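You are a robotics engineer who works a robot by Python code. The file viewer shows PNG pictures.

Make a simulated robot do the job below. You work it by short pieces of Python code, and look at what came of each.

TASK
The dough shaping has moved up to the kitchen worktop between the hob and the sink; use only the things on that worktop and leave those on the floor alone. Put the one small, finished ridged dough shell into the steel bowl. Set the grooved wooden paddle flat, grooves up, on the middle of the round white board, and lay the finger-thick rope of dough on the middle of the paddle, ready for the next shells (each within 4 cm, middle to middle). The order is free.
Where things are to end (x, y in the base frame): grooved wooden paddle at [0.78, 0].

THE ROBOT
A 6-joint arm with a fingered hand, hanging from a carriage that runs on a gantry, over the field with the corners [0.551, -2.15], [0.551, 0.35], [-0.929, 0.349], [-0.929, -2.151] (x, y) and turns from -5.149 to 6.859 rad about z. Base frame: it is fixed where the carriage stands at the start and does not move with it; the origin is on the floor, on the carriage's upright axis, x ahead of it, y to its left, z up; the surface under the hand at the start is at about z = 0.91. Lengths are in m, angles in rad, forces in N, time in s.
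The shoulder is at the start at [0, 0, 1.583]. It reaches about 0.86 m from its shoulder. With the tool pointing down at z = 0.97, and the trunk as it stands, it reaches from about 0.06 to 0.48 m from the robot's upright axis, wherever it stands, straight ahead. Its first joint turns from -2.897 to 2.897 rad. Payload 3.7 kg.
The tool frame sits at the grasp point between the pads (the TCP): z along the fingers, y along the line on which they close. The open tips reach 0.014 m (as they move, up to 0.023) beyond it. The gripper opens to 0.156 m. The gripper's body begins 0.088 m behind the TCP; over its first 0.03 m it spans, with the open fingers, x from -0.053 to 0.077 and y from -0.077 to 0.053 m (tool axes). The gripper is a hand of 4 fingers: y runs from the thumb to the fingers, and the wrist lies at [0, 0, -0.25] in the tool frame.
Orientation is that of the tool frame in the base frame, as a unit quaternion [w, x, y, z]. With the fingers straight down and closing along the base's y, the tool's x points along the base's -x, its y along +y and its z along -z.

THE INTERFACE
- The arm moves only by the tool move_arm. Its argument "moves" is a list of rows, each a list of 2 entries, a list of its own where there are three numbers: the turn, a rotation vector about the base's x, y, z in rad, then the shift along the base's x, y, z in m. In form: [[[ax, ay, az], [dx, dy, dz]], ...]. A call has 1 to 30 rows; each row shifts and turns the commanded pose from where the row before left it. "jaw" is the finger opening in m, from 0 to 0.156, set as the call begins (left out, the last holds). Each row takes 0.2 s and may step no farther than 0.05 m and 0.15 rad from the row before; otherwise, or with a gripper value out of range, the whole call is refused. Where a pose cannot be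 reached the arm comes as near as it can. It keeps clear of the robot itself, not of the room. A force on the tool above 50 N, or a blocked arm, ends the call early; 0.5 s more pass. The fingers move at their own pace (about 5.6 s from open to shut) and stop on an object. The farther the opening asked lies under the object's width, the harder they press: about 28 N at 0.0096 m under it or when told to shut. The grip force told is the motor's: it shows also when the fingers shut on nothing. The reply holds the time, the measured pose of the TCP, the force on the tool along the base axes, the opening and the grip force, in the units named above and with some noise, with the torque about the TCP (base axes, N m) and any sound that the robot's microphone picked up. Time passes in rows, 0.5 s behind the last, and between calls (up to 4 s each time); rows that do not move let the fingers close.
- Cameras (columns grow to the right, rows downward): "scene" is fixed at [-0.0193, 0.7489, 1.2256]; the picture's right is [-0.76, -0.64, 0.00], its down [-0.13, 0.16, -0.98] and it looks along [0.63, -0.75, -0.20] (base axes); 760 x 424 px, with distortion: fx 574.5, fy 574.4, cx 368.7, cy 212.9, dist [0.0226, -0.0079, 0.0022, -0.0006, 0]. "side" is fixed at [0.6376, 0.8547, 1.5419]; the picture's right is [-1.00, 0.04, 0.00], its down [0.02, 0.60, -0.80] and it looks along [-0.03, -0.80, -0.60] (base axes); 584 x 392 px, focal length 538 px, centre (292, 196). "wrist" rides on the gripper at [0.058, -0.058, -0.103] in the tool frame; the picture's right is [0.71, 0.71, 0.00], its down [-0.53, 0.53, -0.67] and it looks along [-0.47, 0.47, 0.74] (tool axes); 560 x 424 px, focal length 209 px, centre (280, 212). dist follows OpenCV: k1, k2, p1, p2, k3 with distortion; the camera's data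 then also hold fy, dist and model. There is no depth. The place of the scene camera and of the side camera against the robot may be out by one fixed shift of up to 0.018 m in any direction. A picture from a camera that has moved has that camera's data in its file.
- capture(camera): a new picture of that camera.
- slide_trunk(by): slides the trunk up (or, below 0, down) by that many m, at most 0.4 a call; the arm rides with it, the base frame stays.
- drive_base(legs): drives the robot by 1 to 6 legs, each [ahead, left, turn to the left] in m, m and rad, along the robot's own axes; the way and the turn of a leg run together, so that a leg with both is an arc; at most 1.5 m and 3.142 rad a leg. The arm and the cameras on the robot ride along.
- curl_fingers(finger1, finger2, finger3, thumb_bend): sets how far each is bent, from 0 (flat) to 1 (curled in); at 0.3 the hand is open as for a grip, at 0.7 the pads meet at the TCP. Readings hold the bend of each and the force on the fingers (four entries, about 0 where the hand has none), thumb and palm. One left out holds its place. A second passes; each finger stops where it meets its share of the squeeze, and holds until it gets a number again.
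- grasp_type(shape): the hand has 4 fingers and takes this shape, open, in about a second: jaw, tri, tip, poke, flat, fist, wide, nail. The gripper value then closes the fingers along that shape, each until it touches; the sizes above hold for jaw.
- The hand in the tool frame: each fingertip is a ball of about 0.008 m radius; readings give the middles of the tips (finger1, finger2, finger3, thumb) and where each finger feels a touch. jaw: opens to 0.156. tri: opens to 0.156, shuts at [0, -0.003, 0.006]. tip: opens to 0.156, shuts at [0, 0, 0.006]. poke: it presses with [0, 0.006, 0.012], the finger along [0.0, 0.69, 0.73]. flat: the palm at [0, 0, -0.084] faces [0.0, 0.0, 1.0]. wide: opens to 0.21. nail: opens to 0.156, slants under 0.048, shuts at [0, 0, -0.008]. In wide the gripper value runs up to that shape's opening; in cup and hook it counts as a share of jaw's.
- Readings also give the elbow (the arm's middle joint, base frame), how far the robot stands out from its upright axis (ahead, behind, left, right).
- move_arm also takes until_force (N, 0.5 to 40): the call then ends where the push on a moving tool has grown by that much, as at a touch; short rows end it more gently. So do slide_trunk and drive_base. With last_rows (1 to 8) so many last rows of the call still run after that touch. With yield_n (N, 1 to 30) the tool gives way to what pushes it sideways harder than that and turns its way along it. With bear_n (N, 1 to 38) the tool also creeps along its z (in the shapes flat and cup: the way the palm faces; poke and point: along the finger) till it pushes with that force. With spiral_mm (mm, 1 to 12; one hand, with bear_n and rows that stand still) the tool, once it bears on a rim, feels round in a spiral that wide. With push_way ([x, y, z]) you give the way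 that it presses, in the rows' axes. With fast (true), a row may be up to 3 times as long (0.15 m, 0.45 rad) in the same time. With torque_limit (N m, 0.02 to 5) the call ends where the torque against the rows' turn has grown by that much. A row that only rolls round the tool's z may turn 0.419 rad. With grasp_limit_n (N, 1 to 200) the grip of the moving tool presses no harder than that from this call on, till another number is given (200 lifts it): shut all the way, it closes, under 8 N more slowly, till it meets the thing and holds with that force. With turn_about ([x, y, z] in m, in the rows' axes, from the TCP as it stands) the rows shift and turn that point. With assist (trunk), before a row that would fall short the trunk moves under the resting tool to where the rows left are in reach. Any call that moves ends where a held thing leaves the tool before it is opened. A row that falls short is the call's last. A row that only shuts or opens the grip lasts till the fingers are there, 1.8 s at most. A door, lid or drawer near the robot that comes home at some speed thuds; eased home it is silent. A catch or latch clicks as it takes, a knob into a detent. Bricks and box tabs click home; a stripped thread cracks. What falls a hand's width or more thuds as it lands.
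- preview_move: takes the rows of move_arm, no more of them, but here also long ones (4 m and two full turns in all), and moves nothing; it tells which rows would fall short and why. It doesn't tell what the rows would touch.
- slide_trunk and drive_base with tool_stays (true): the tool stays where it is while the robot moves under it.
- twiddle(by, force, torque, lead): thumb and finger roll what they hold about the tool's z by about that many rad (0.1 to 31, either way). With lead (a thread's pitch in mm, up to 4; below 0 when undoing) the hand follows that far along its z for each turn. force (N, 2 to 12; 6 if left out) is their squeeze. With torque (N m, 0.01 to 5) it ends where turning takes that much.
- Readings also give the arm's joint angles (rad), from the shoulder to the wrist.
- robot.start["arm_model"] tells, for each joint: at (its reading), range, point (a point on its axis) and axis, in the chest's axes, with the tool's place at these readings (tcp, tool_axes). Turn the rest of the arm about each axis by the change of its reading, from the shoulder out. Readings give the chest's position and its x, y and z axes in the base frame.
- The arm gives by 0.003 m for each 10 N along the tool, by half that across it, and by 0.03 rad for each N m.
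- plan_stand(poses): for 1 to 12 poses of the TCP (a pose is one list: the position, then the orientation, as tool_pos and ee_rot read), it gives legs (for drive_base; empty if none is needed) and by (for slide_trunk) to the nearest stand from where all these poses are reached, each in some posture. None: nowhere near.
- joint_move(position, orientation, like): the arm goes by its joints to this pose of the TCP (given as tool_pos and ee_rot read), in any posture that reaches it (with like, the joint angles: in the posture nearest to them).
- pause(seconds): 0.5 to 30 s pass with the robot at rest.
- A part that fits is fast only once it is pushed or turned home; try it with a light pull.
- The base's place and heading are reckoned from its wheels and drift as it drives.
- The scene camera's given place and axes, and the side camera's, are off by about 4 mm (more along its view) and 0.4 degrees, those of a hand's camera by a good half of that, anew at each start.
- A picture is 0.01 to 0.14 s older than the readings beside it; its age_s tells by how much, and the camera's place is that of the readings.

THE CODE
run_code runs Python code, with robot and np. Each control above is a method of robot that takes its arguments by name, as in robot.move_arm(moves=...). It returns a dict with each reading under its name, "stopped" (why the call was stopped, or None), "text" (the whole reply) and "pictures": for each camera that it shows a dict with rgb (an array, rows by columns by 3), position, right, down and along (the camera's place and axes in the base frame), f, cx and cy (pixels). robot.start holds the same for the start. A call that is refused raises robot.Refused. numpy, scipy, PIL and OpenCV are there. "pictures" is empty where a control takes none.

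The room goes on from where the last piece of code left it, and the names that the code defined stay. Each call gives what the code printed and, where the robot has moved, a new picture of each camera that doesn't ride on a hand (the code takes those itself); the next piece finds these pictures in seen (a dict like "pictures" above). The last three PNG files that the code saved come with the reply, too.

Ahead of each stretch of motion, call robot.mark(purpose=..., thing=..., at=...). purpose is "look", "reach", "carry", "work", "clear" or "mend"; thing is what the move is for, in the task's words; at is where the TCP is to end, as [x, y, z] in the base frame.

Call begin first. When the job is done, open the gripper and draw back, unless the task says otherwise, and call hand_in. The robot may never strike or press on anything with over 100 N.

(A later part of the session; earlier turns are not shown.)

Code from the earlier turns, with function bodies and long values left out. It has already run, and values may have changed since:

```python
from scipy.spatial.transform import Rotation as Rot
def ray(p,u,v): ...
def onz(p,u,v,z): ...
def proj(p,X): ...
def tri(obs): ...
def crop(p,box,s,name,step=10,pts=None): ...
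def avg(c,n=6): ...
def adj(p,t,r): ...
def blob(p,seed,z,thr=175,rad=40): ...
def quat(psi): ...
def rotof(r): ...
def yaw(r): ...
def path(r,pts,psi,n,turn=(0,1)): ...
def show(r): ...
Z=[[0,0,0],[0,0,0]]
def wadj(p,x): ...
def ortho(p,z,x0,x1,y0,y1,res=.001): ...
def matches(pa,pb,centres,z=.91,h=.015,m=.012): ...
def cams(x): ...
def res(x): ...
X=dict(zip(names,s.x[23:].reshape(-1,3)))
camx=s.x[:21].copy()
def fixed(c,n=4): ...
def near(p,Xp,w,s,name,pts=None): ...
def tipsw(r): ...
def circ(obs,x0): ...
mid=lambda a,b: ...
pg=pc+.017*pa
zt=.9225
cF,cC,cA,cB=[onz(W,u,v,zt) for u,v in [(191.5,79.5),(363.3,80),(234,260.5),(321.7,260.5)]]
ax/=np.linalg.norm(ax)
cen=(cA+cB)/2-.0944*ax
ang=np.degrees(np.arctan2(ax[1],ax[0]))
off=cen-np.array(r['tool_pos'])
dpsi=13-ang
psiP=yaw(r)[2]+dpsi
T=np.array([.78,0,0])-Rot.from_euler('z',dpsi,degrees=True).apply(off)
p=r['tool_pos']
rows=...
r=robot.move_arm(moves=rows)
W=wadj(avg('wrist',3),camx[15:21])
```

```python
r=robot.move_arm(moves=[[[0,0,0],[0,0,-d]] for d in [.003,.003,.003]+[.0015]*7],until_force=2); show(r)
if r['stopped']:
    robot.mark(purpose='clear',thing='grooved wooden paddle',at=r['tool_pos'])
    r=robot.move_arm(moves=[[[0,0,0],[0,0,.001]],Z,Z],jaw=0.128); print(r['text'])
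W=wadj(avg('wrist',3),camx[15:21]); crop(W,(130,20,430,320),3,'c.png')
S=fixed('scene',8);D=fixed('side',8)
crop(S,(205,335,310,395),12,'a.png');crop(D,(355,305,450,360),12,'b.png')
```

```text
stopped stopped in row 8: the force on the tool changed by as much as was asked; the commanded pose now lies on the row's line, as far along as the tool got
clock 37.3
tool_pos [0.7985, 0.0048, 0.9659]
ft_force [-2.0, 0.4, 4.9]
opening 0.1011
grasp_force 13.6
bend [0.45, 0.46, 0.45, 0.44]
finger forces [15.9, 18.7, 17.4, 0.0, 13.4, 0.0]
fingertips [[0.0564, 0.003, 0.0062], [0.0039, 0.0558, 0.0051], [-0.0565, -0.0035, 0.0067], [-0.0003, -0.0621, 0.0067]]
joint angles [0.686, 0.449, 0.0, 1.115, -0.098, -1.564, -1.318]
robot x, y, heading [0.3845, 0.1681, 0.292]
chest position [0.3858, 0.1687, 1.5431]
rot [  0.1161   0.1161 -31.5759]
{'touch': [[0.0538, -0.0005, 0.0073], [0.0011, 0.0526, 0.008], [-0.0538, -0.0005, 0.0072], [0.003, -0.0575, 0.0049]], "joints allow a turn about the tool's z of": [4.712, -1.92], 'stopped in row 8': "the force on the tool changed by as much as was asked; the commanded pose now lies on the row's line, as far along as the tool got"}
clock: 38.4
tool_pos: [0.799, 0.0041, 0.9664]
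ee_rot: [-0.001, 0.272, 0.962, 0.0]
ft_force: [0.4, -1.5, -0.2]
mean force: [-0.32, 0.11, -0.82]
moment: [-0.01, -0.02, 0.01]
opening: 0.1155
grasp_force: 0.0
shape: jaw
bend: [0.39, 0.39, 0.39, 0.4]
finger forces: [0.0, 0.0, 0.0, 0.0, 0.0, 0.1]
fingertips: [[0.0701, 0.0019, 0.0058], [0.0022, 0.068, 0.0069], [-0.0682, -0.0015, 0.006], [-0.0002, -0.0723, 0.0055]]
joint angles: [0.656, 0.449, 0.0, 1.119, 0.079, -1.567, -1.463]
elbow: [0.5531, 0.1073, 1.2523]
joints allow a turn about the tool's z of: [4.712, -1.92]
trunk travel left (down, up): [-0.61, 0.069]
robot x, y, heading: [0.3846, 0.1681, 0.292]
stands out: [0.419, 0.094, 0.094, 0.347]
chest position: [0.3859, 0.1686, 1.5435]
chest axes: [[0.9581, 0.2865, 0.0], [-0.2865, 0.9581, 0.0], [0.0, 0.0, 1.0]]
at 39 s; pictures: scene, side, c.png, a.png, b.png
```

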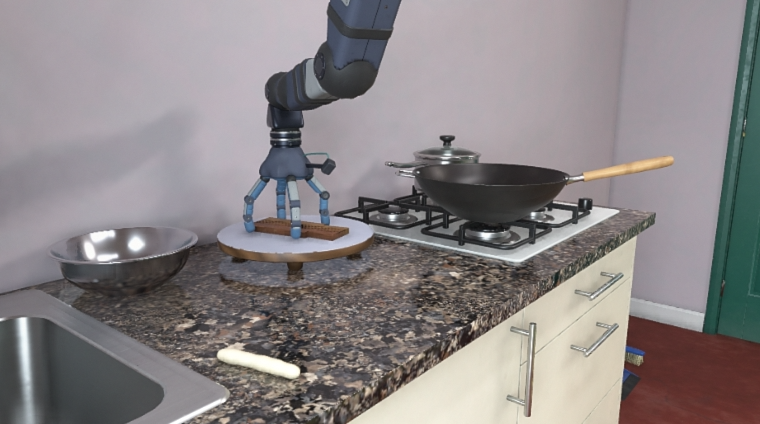

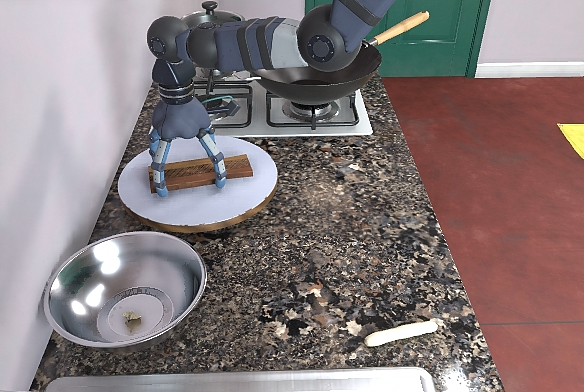

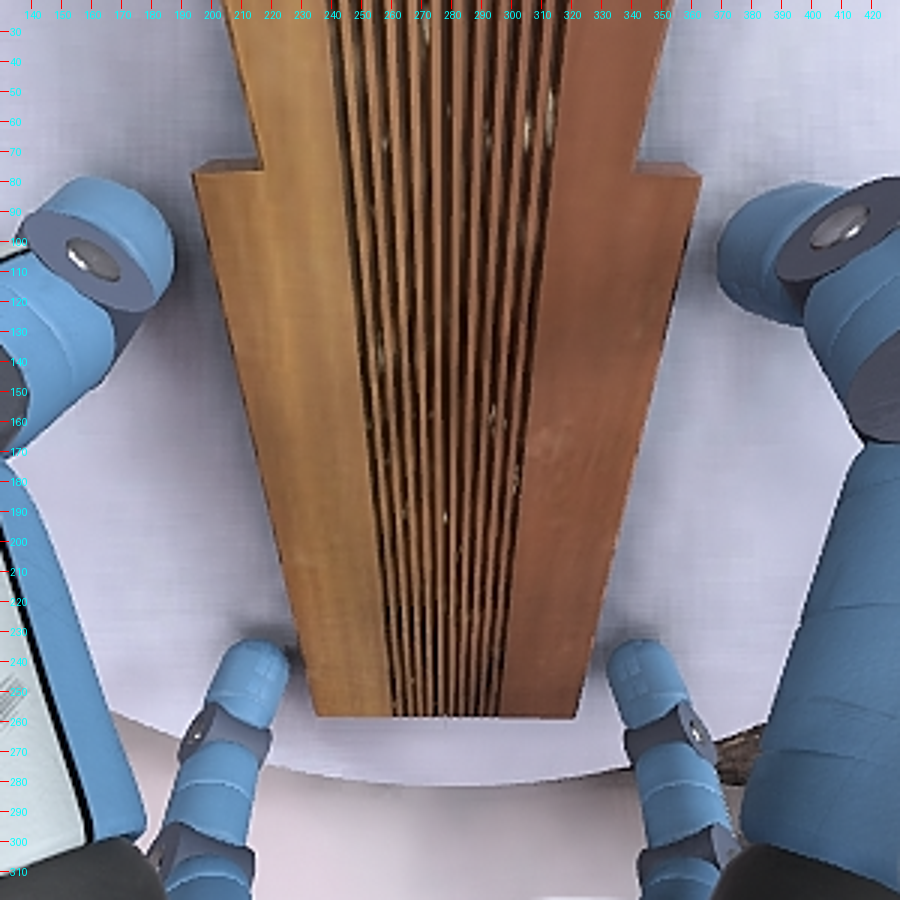

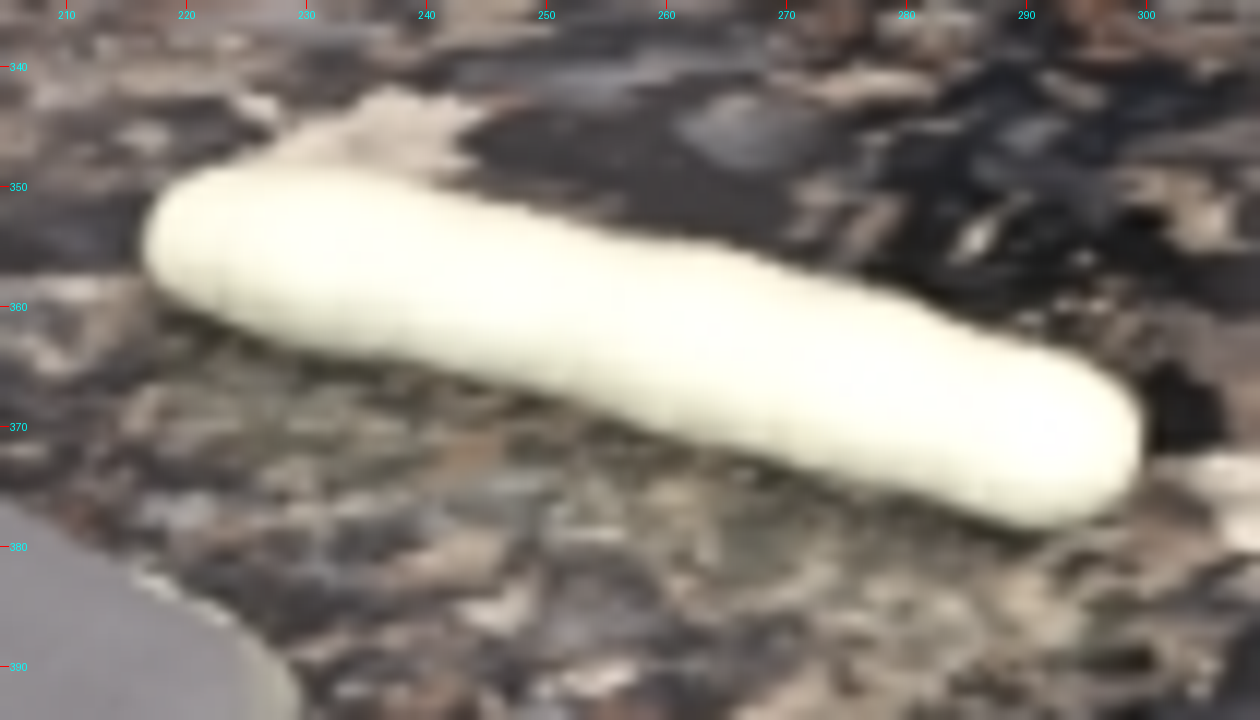

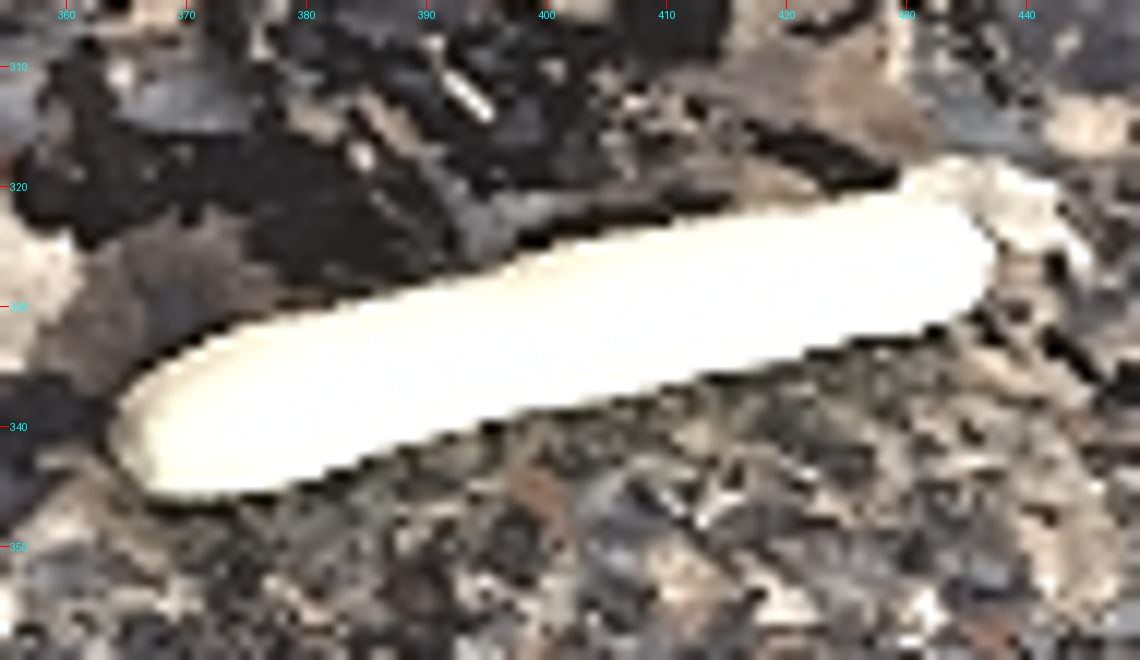

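```python
cF,cC,cA,cB=[onz(W,u,v,.9645) for u,v in [(193,77),(363,78.5),(234.5,258),(321,259)]]
ax=(cA+cB-cF-cC); ax/=np.linalg.norm(ax); pcen=(cA+cB)/2-.0944*ax; pang2=np.degrees(np.arctan2(ax[1],ax[0])); print('paddle',pcen,pang2)
for u,v1,v2 in [(375,331.3,345.7),(388,328.6,341.7),(400,325.3,338.5),(412,323,336),(425,321.3,333)]:
    a=onz(D,u,(v1+v2)/2,.919); print('side',a,(v2-v1)*.975*((a-D['position'])@D['along'])/D['f']*.97)
for u,v1,v2 in [(230,348.5,363.5),(245,351,366),(257,354.2,369.6),(269,356.4,373),(285,362,377.3)]:
    a=onz(S,u,(v1+v2)/2,.919); print('scene',a,(v2-v1)*.975*((a-S['position'])@S['along'])/S['f']*.97)
print('ends',onz(D,363.5,340.5,.919),onz(D,437.3,326,.919),'sink',onz(D,390,367.5,.912))
r=robot.move_arm(moves=path(r,[[.799,.004,1.0]],None,4)); print(r['stopped'],r['tool_pos'])
rc=np.array([.4615,.3605])
rows=path(r,[[.74,.065,1.03],[.55,.27,1.02],[rc[0],rc[1],1.01],[rc[0],rc[1],.96]],-32,19)
print(np.array(r['tool_pos'])+np.cumsum([x[1] for x in rows],0))
pv=robot.preview_move(moves=rows)['text'];print(pv)
if pv.startswith('every'):
    robot.mark(purpose='reach',thing='rope of dough',at=[.4615,.3605,.926])
    r=robot.move_arm(moves=rows,jaw=0.052); show(r)
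    W2=wadj(avg('wrist',5),camx[15:21]); crop(W2,(160,30,400,250),5,'c.png')
```

```text
paddle [ 0.7758 -0.001   0.9645] 13.087308370427602
side [0.5    0.3686 0.919 ] 0.01916668435832781
side [0.4807 0.3635 0.919 ] 0.01754289626719277
side [0.4626 0.3585 0.919 ] 0.01778226540140356
side [0.4446 0.3549 0.919 ] 0.017590093105143156
side [0.425  0.3515 0.919 ] 0.01589967698734539
scene [0.4969 0.3701 0.919 ] 0.01643449129494432
scene [0.4785 0.3631 0.919 ] 0.01627927427999576
scene [0.4613 0.3598 0.919 ] 0.01650311320935307
scene [0.4456 0.3557 0.919 ] 0.017606499220656394
scene [0.4231 0.3521 0.919 ] 0.015939511976619813
ends [0.5167 0.3714 0.919 ] [0.4068 0.3501 0.919 ] sink [0.4861 0.4119 0.912 ]
None [0.7987, 0.0048, 1.0008]
[[0.796  0.0076 1.0021]
 [0.7882 0.0157 1.0051]
 [0.7757 0.0287 1.0086]
 [0.7592 0.0461 1.0119]
 [0.7393 0.0671 1.0147]
 [0.7166 0.0911 1.0167]
 [0.6918 0.1175 1.018 ]
 [0.6655 0.1455 1.0184]
 [0.6382 0.1745 1.0181]
 [0.6106 0.2037 1.0169]
 [0.5833 0.2326 1.0149]
 [0.557  0.2605 1.0119]
 [0.5322 0.2866 1.0078]
 [0.5097 0.3103 1.0024]
 [0.4903 0.3307 0.9954]
 [0.4748 0.3468 0.9862]
 [0.465  0.3569 0.9747]
 [0.4617 0.3603 0.9641]
 [0.4615 0.3605 0.96  ]]
every row is in reach
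fingertips at the last pose, as now bent (base frame): [[0.401, 0.398, 0.953], [0.5, 0.421, 0.953], [0.523, 0.322, 0.954], [0.424, 0.299, 0.954]]
stopped None
clock 43.8
tool_pos [0.4626, 0.3604, 0.9584]
ft_force [0.4, 0.5, -0.3]
opening 0.0519
grasp_force 0.0
bend [0.57, 0.57, 0.57, 0.57]
finger forces [0.0, 0.0, 0.0, 0.1, 0.0, 0.0]
fingertips [[0.0344, 0.0008, 0.0058], [-0.0008, 0.0338, 0.0059], [-0.0342, 0.0007, 0.0055], [0.0006, -0.0348, 0.006]]
joint angles [-0.901, -0.284, 0.0, 1.991, -0.028, -1.71, 0.209]
robot x, y, heading [0.3846, 0.1681, 0.292]
chest position [0.3859, 0.1687, 1.5435]
rot [ -0.2322  -0.2322 -32.0481]
{"joints allow a turn about the tool's z of": [2.793, -3.142]}
at 44 s; pictures: scene, side, c.png
```

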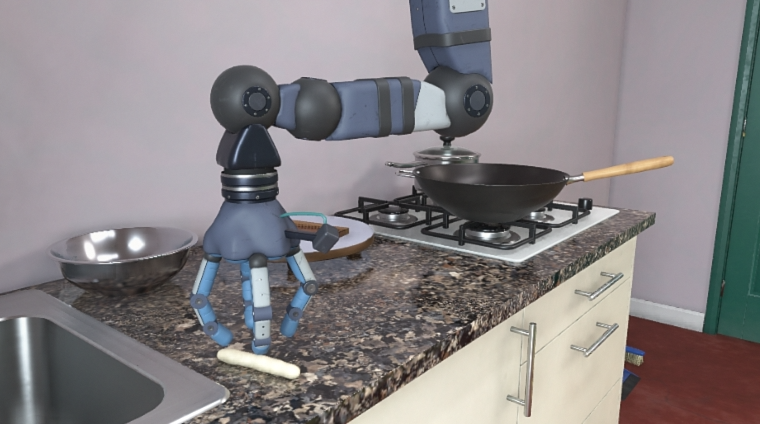

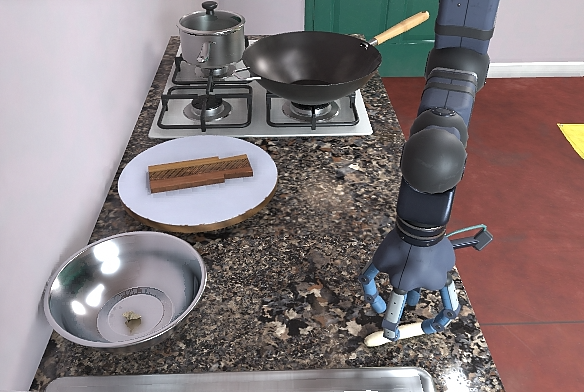

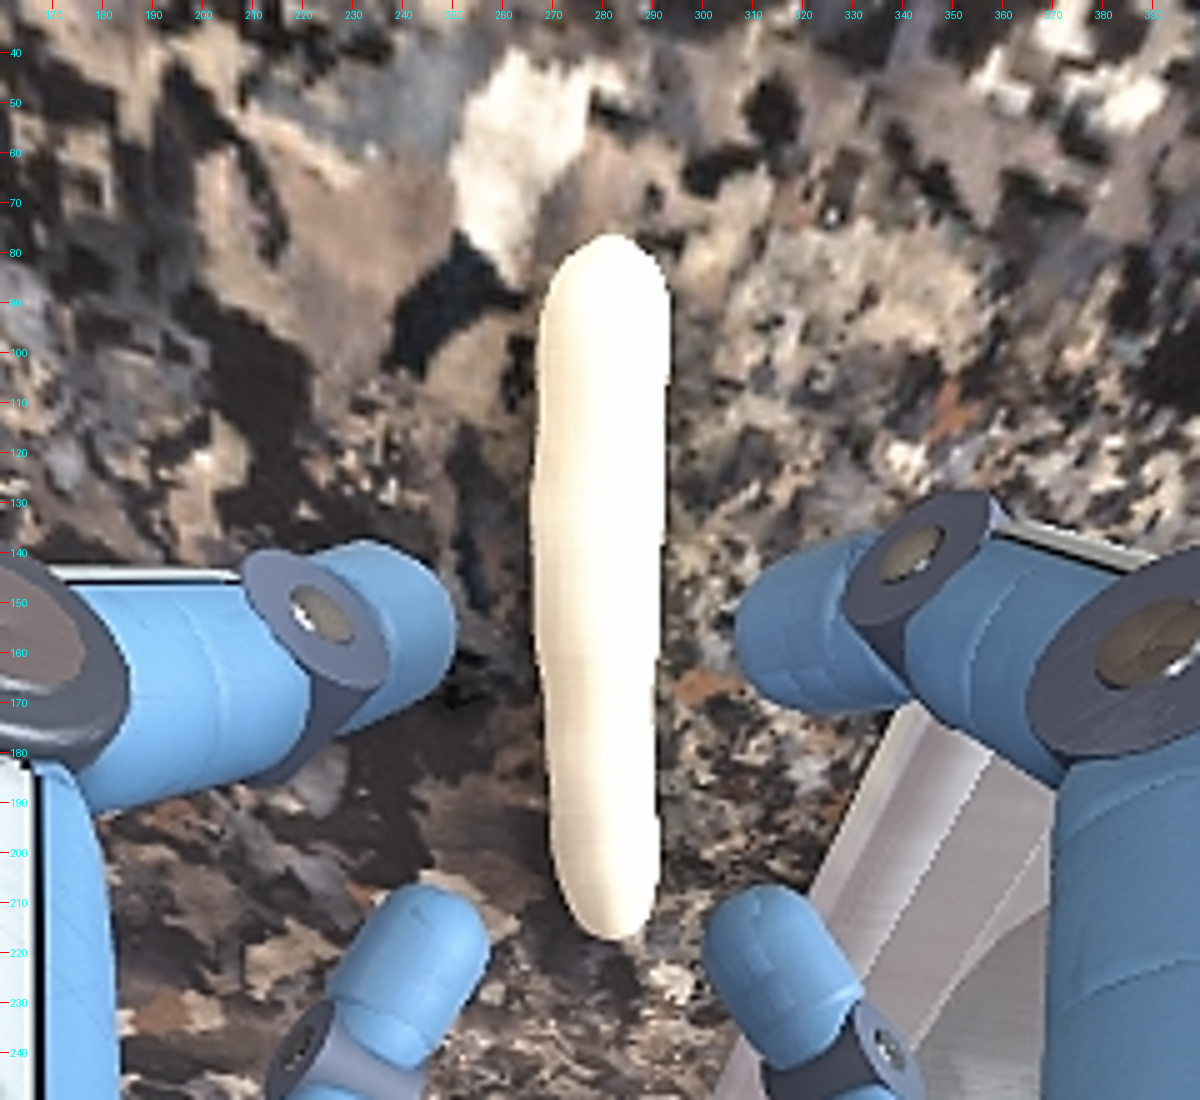

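```python
for v,u1,u2 in [(100,267.3,293.3),(135,265.8,292.3),(150,266.3,291.5),(170,269,290.3),(185,269.5,290.3),(200,270,291.3)]:
    a,b=onz(W2,u1,v,.9185),onz(W2,u2,v,.9185); print(v,(a+b)/2,np.linalg.norm(a-b))
e1,e2=onz(W2,282,76.5,.9185),onz(W2,282,217.3,.9185);print(e1,e2,(e1+e2)/2)
a=(onz(W2,279,138,.9185)+onz(W2,279.9,181,.9185))/2;print(a)
u=np.array([np.cos(np.radians(13)),np.sin(np.radians(13)),0]); g=a+u*(((e1+e2)/2-a)@u-.001); print(g)
rows=path(r,[[g[0],g[1],.945],[g[0],g[1],.922]],None,10)
r=robot.move_arm(moves=rows,until_force=1.5); print(r['text'])
W=wadj(avg('wrist',4),camx[15:21]); crop(W,(190,90,370,270),6,'c.png')
```

```text
100 [0.4198 0.3508 0.9185] 0.016312335019876764
135 [0.4416 0.355  0.9185] 0.018506742226588786
150 [0.4525 0.3574 0.9185] 0.018494860114267733
170 [0.4686 0.3616 0.9185] 0.01676944408141423
185 [0.4824 0.365  0.9185] 0.0173211166197831
200 [0.4979 0.3693 0.9185] 0.0188231070755816
[0.4073 0.349  0.9185] [0.518  0.3753 0.9185] [0.4627 0.3621 0.9185]
[0.4611 0.3598 0.9185]
[0.4622 0.36   0.9185]
clock: 46.4
tool_pos: [0.4616, 0.3593, 0.9262]
ee_rot: [0.0, 0.277, 0.961, -0.001]
ft_force: [0.2, -0.6, 0.9]
moment: [-0.02, 0.03, 0.01]
opening: 0.0521
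grasp_force: 0.1
shape: jaw
bend: [0.57, 0.57, 0.57, 0.57]
finger forces: [0.1, 0.4, 0.0, 0.1, 0.1, 0.0]
fingertips: [[0.0344, 0.0008, 0.0058], [-0.0007, 0.0333, 0.0069], [-0.0342, 0.0007, 0.0055], [0.0006, -0.0348, 0.006]]
touch: [-, [0.0031, 0.0327, 0.015], -, -]
joint angles: [-0.867, -0.278, 0.0, 1.862, -0.108, -1.587, 0.258]
elbow: [0.3636, 0.1146, 1.2088]
joints allow a turn about the tool's z of: [3.142, -3.491]
trunk travel left (down, up): [-0.61, 0.069]
robot x, y, heading: [0.3846, 0.1681, 0.292]
stands out: [0.293, 0.104, 0.223, 0.111]
chest position: [0.3859, 0.1686, 1.5434]
chest axes: [[0.9581, 0.2865, 0.0], [-0.2865, 0.9581, 0.0], [0.0, 0.0, 1.0]]
stopped in row 10: the force on the tool changed by as much as was asked; the commanded pose now lies on the row's line, as far along as the tool got
at 46 s; pictures: scene, side, c.png
```

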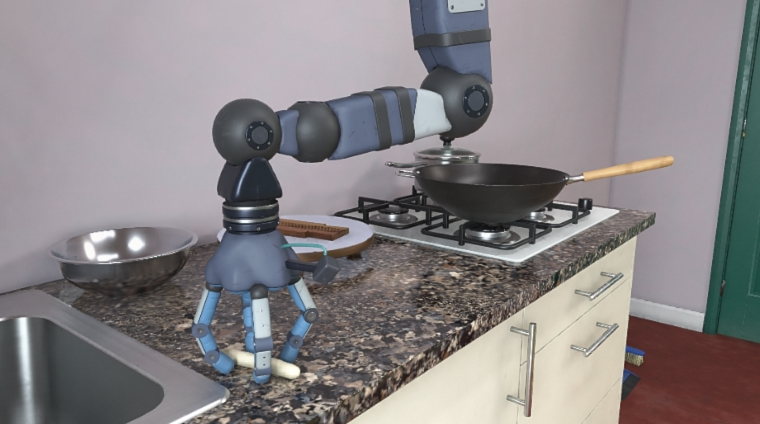

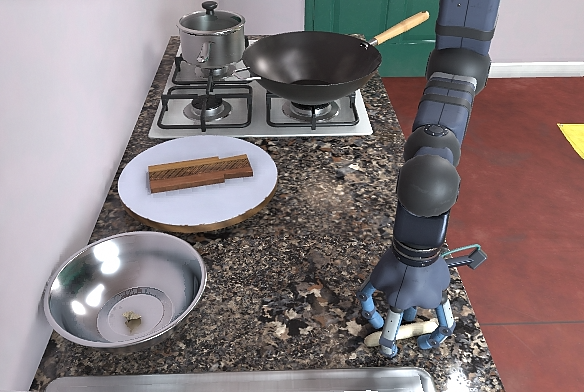

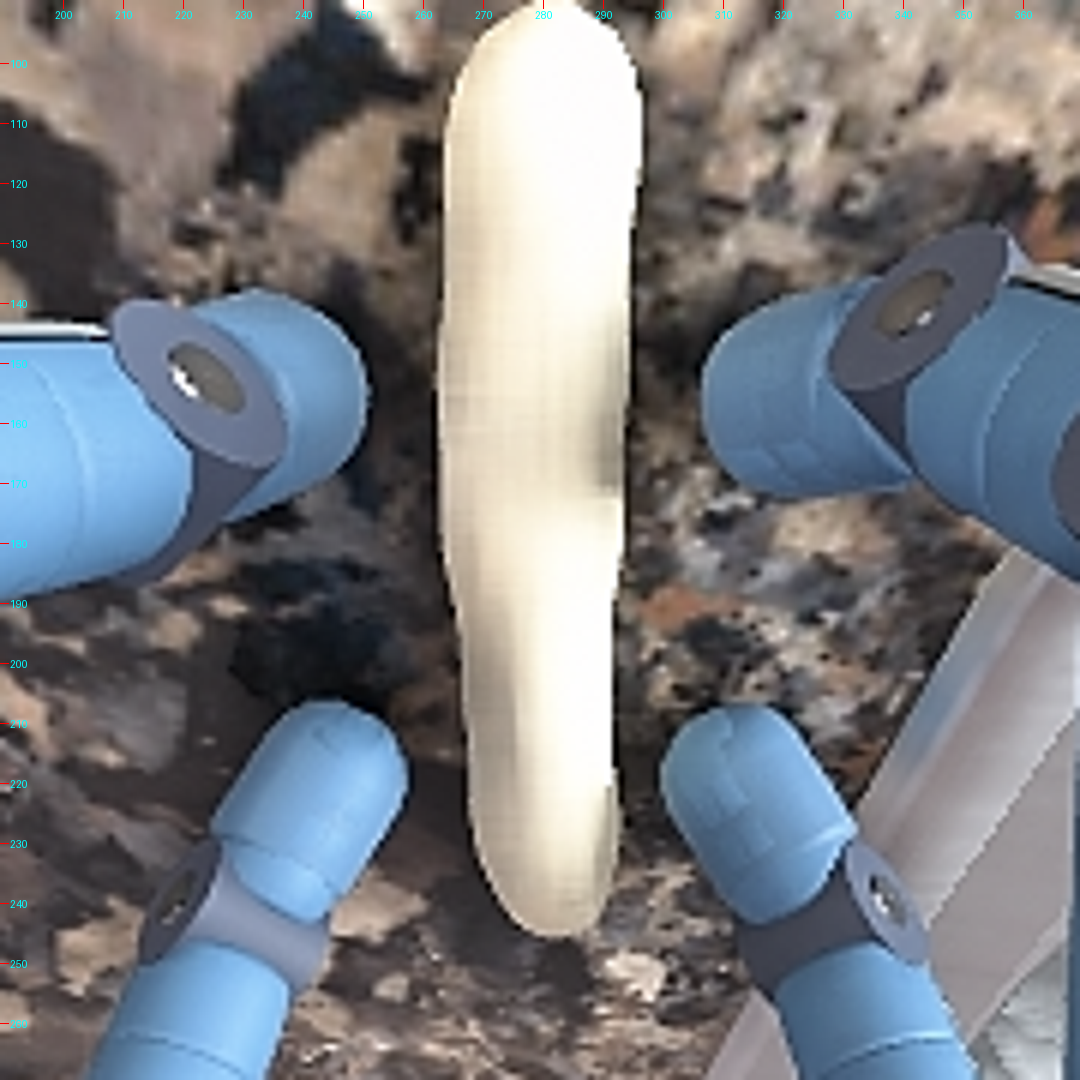

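```python
r=robot.move_arm(moves=[[[0,0,0],[0,0,.0005]]]+[Z]*4,jaw=0.026,grasp_limit_n=5); print(r['text'])
W=wadj(avg('wrist',4),camx[15:21]); crop(W,(190,90,370,270),6,'c.png')
S=fixed('scene');crop(S,(195,315,320,400),9,'a.png')
```

```text
clock: 48.9
tool_pos: [0.4616, 0.3592, 0.9261]
ee_rot: [0.001, 0.277, 0.961, -0.001]
ft_force: [-0.2, -0.1, 0.5]
mean force: [-0.34, -0.06, 0.09]
moment: [0.01, -0.01, 0.0]
opening: 0.0241
grasp_force: 0.9
shape: jaw
bend: [0.65, 0.65, 0.65, 0.64]
finger forces: [0.0, 0.0, 0.0, 0.0, 0.0, 0.0]
fingertips: [[0.0174, -0.0008, 0.0044], [0.0001, 0.0179, 0.0054], [-0.0187, -0.0012, 0.005], [0.0003, -0.0181, 0.0059]]
joint angles: [-0.869, -0.281, 0.0, 1.868, -0.113, -1.59, 0.264]
elbow: [0.3624, 0.1132, 1.2076]
joints allow a turn about the tool's z of: [3.142, -3.491]
trunk travel left (down, up): [-0.61, 0.069]
robot x, y, heading: [0.3846, 0.1681, 0.292]
stands out: [0.293, 0.104, 0.216, 0.112]
chest position: [0.3859, 0.1686, 1.5435]
chest axes: [[0.9581, 0.2865, 0.0], [-0.2865, 0.9581, 0.0], [0.0, 0.0, 1.0]]
at 49 s; pictures: scene, side, c.png, a.png
```

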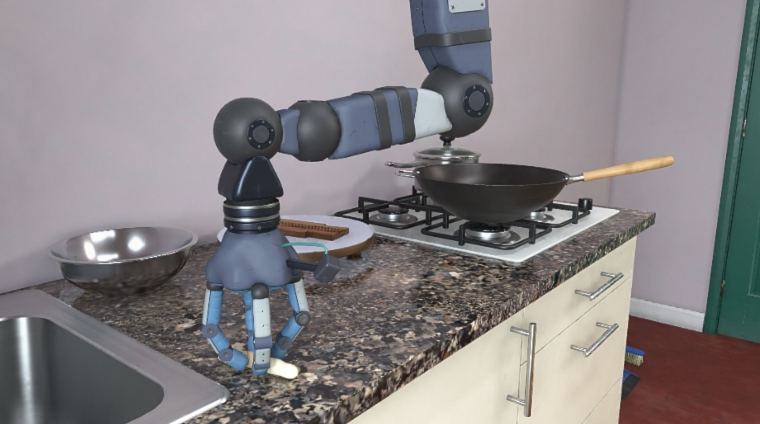

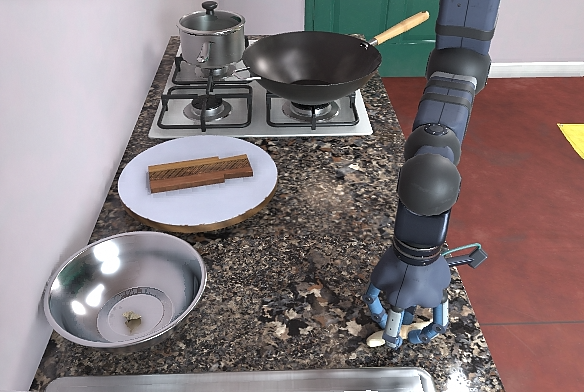

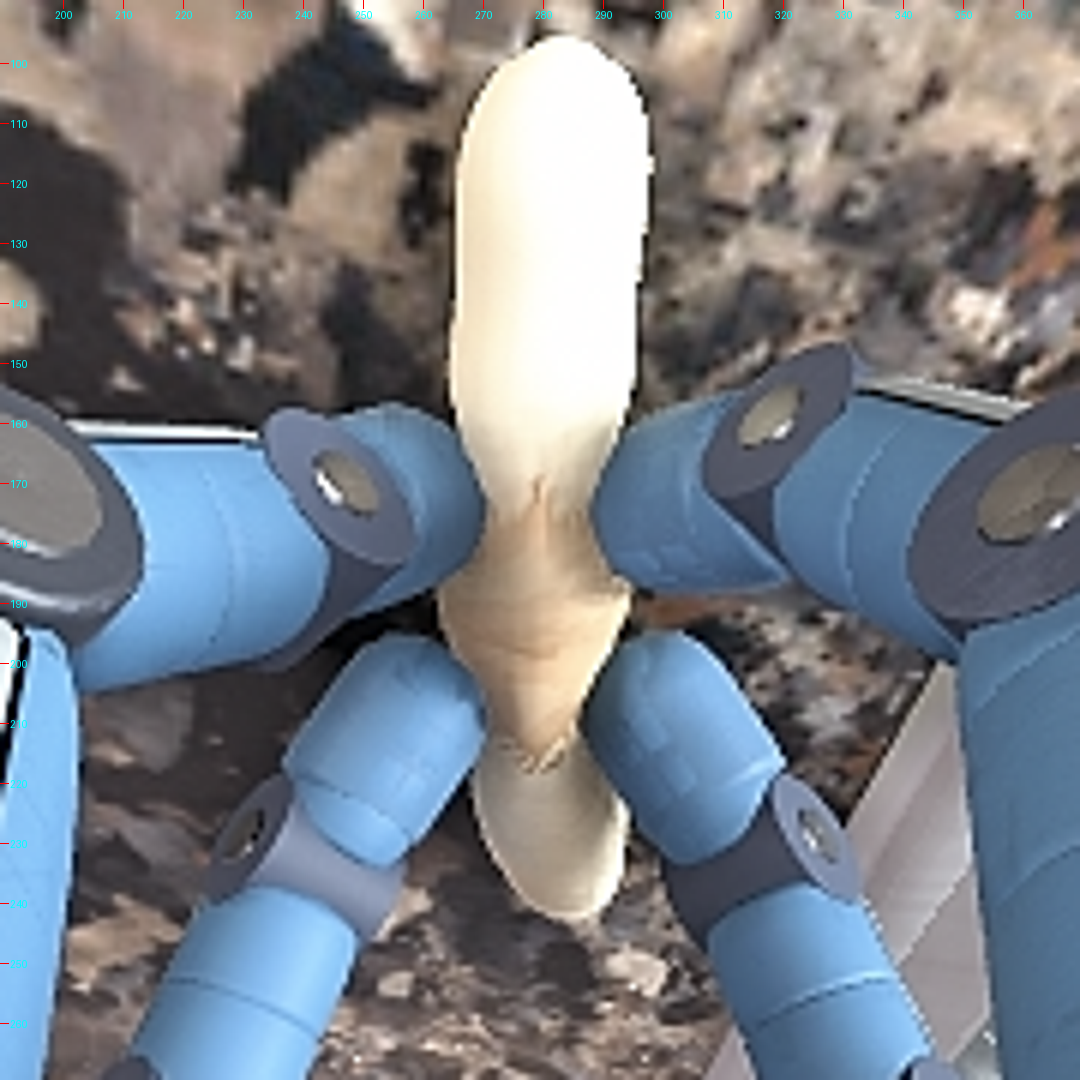

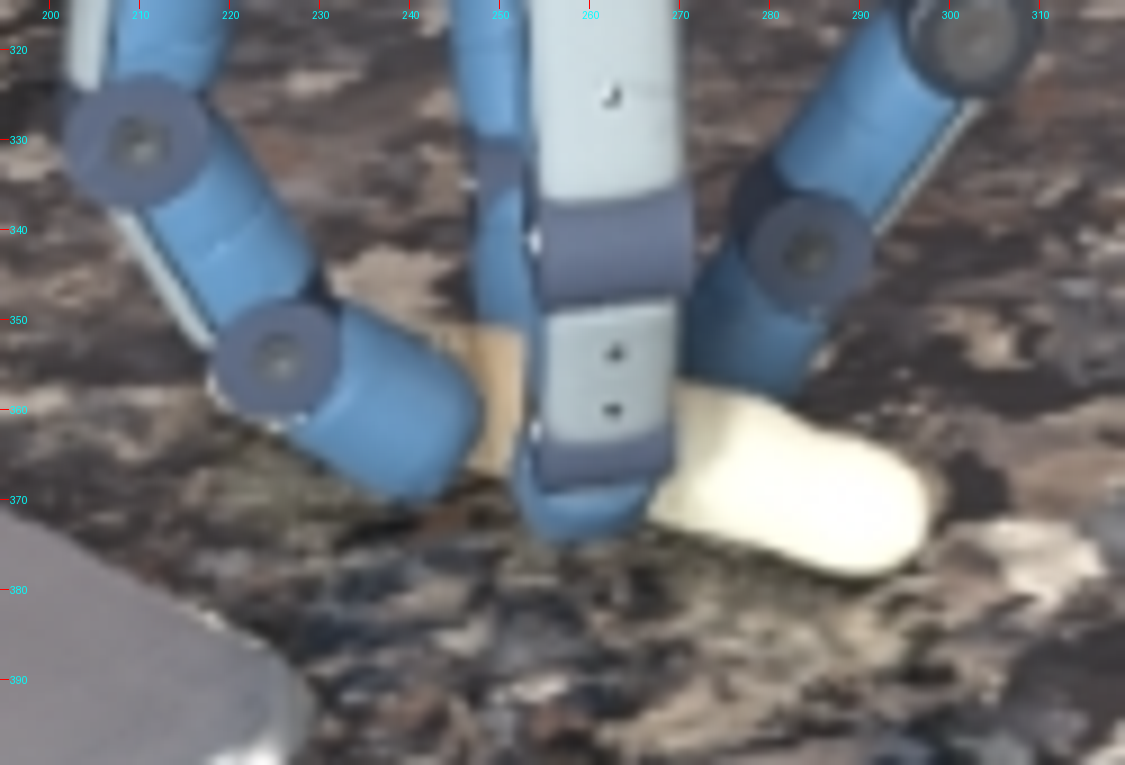

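```python
robot.mark(purpose='carry',thing='rope of dough',at=[float(pcen[0]),float(pcen[1]),0.982])
r=robot.move_arm(moves=[[[0,0,0],[0,0,d]] for d in [.002,.004,.006,.008,.008,.006,.003]]); print(r['text'])
W=wadj(avg('wrist',3),camx[15:21]); crop(W,(190,90,370,270),5,'c.png')
S=fixed('scene');crop(S,(195,295,320,400),9,'a.png')
D=fixed('side');crop(D,(350,280,460,360),9,'b.png')
```

```text
clock: 50.8
tool_pos: [0.4616, 0.3593, 0.9626]
ee_rot: [0.001, 0.277, 0.961, -0.001]
ft_force: [-0.4, -0.3, -0.9]
moment: [0.0, 0.02, 0.01]
opening: 0.0227
grasp_force: 1.0
shape: jaw
bend: [0.65, 0.65, 0.64, 0.64]
finger forces: [0.1, 0.0, 0.0, 0.0, 0.0, 0.1]
fingertips: [[0.0185, 0.0003, 0.0061], [0.0006, 0.0189, 0.0061], [-0.0191, 0.0004, 0.0056], [0.0002, -0.0197, 0.0051]]
joint angles: [-0.902, -0.288, 0.0, 2.009, -0.019, -1.723, 0.202]
elbow: [0.3646, 0.1086, 1.2094]
joints allow a turn about the tool's z of: [2.793, -3.142]
trunk travel left (down, up): [-0.61, 0.069]
robot x, y, heading: [0.3846, 0.1681, 0.292]
stands out: [0.293, 0.106, 0.216, 0.118]
chest position: [0.3859, 0.1686, 1.5435]
chest axes: [[0.9581, 0.2865, 0.0], [-0.2865, 0.9581, 0.0], [0.0, 0.0, 1.0]]
at 51 s; pictures: scene, side, c.png, a.png, b.png
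```

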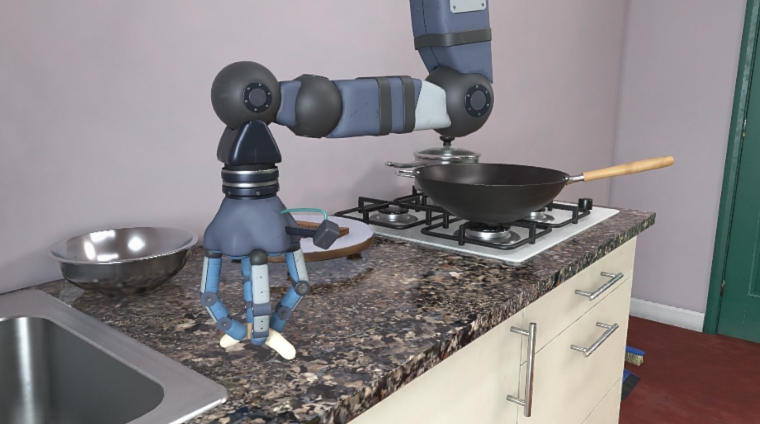

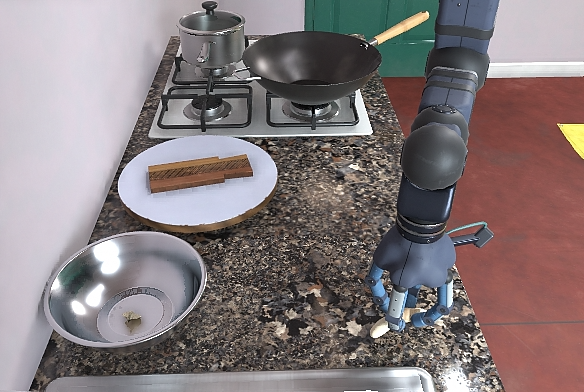

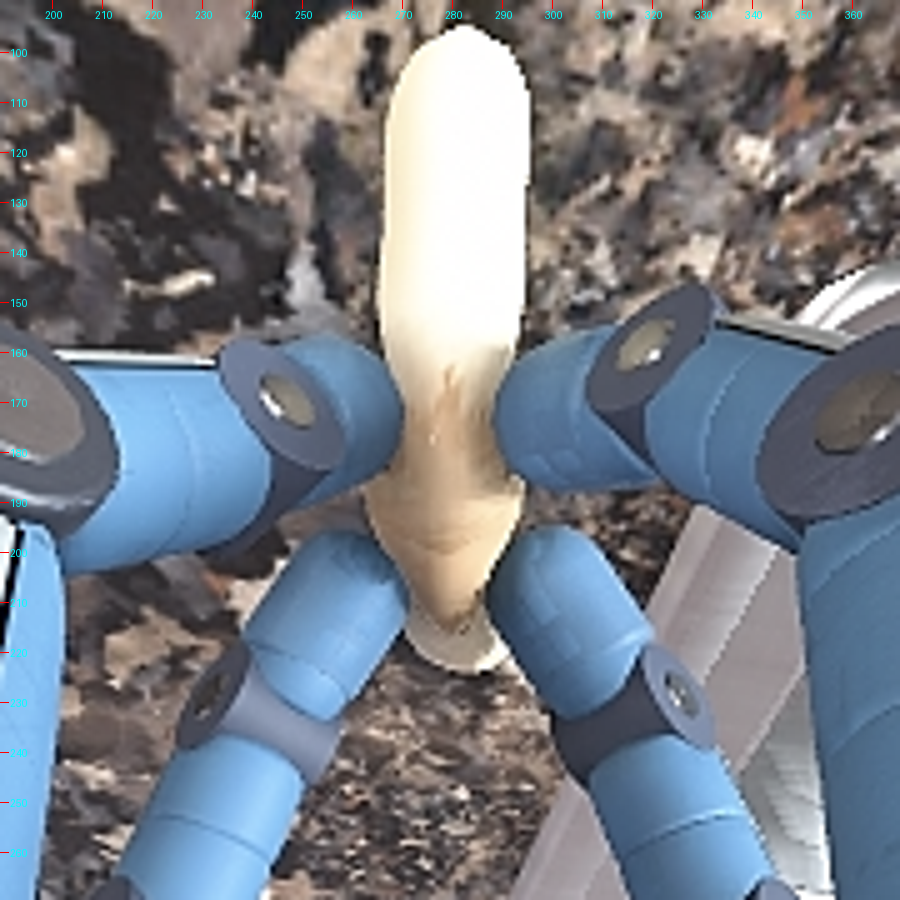

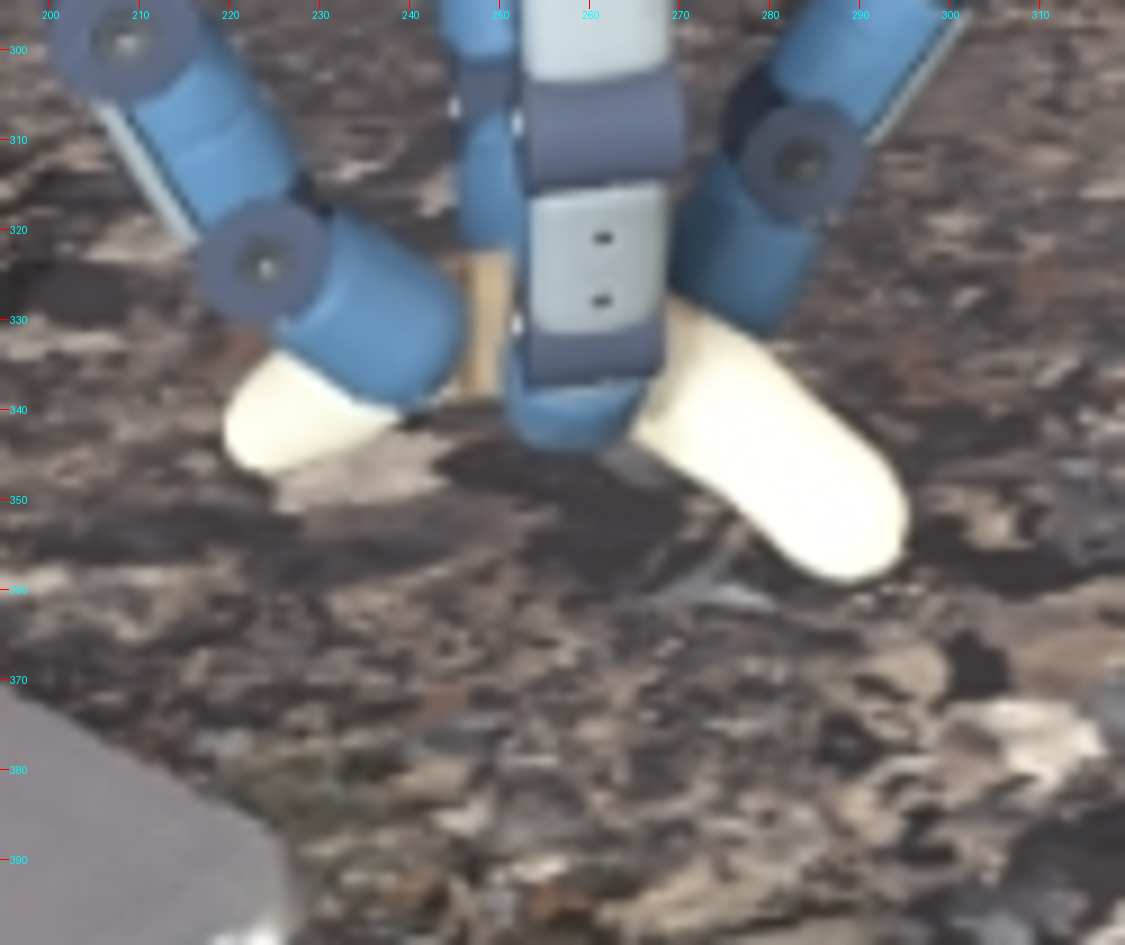

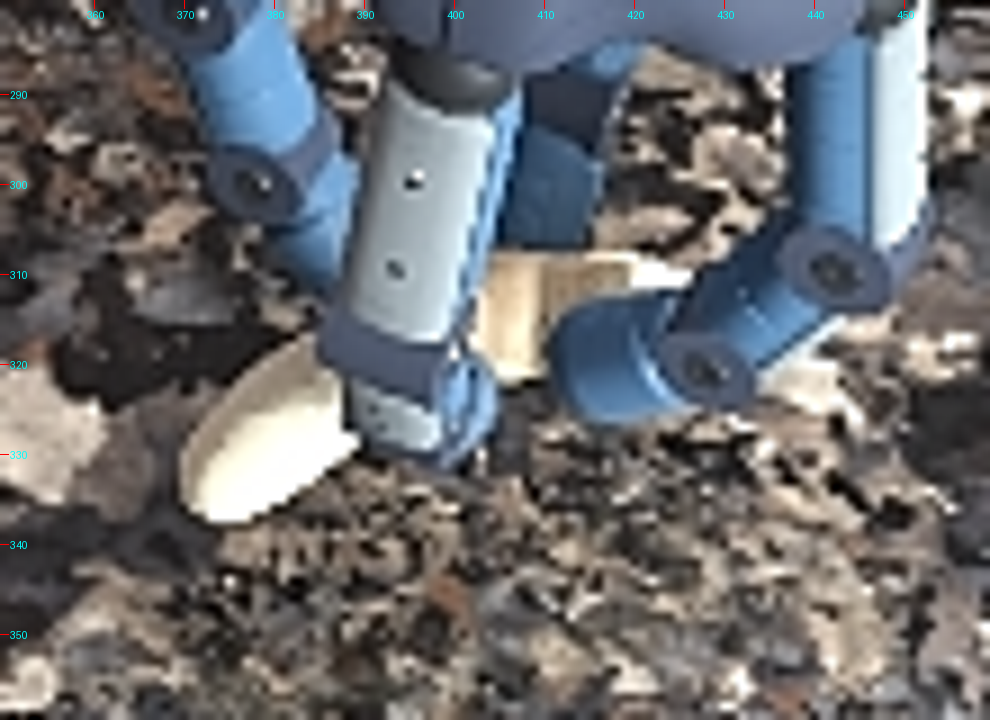

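```python
p=r['tool_pos']; T=np.array([.777,-.0007])
rows=path(r,[[p[0],p[1],1.015],[.55,.26,1.03],[.70,.085,1.04],[T[0],T[1],1.045],[T[0],T[1],1.015]],-32,20)
print((np.array(p)+np.cumsum([x[1] for x in rows],0))[:,2])
pv=robot.preview_move(moves=rows)['text'];print(pv)
if pv.startswith('every'):
    r=robot.move_arm(moves=rows); show(r)
W=wadj(avg('wrist',2),camx[15:21]); crop(W,(170,10,390,270),4,'c.png')
S=fixed('scene',2);D=fixed('side',2); near(S,[.778,0,.98],65,7,'a.png');near(D,[.778,0,.98],65,7,'b.png')
```

```text
[0.9663 0.976  0.9875 0.9975 1.0057 1.0124 1.018  1.0227 1.0265 1.0297
 1.0321 1.0339 1.0351 1.0354 1.0349 1.0333 1.0303 1.0255 1.0186 1.015 ]
every row is in reach
fingertips at the last pose, as now bent (base frame): [[0.761, 0.01, 1.009], [0.787, 0.016, 1.009], [0.793, -0.01, 1.009], [0.767, -0.016, 1.009]]
stopped None
clock 55.2
tool_pos [0.7764, -0.0003, 1.0153]
ft_force [0.1, -0.6, -0.3]
opening 0.0227
grasp_force 0.5
bend [0.65, 0.65, 0.64, 0.64]
finger forces [0.0, 0.0, 0.0, 0.0, 0.0, 0.0]
fingertips [[0.0185, 0.0003, 0.0061], [-0.0006, 0.0183, 0.0057], [-0.0191, 0.0004, 0.0056], [0.0002, -0.0197, 0.0051]]
joint angles [0.7, 0.38, 0.0, 1.41, -0.002, -1.794, -1.428]
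robot x, y, heading [0.3846, 0.1681, 0.292]
chest position [0.3858, 0.1686, 1.5435]
rot [  0.       0.2321 -31.6861]
{"joints allow a turn about the tool's z of": [4.363, -1.571]}
at 55 s; pictures: scene, side, c.png, a.png, b.png
```

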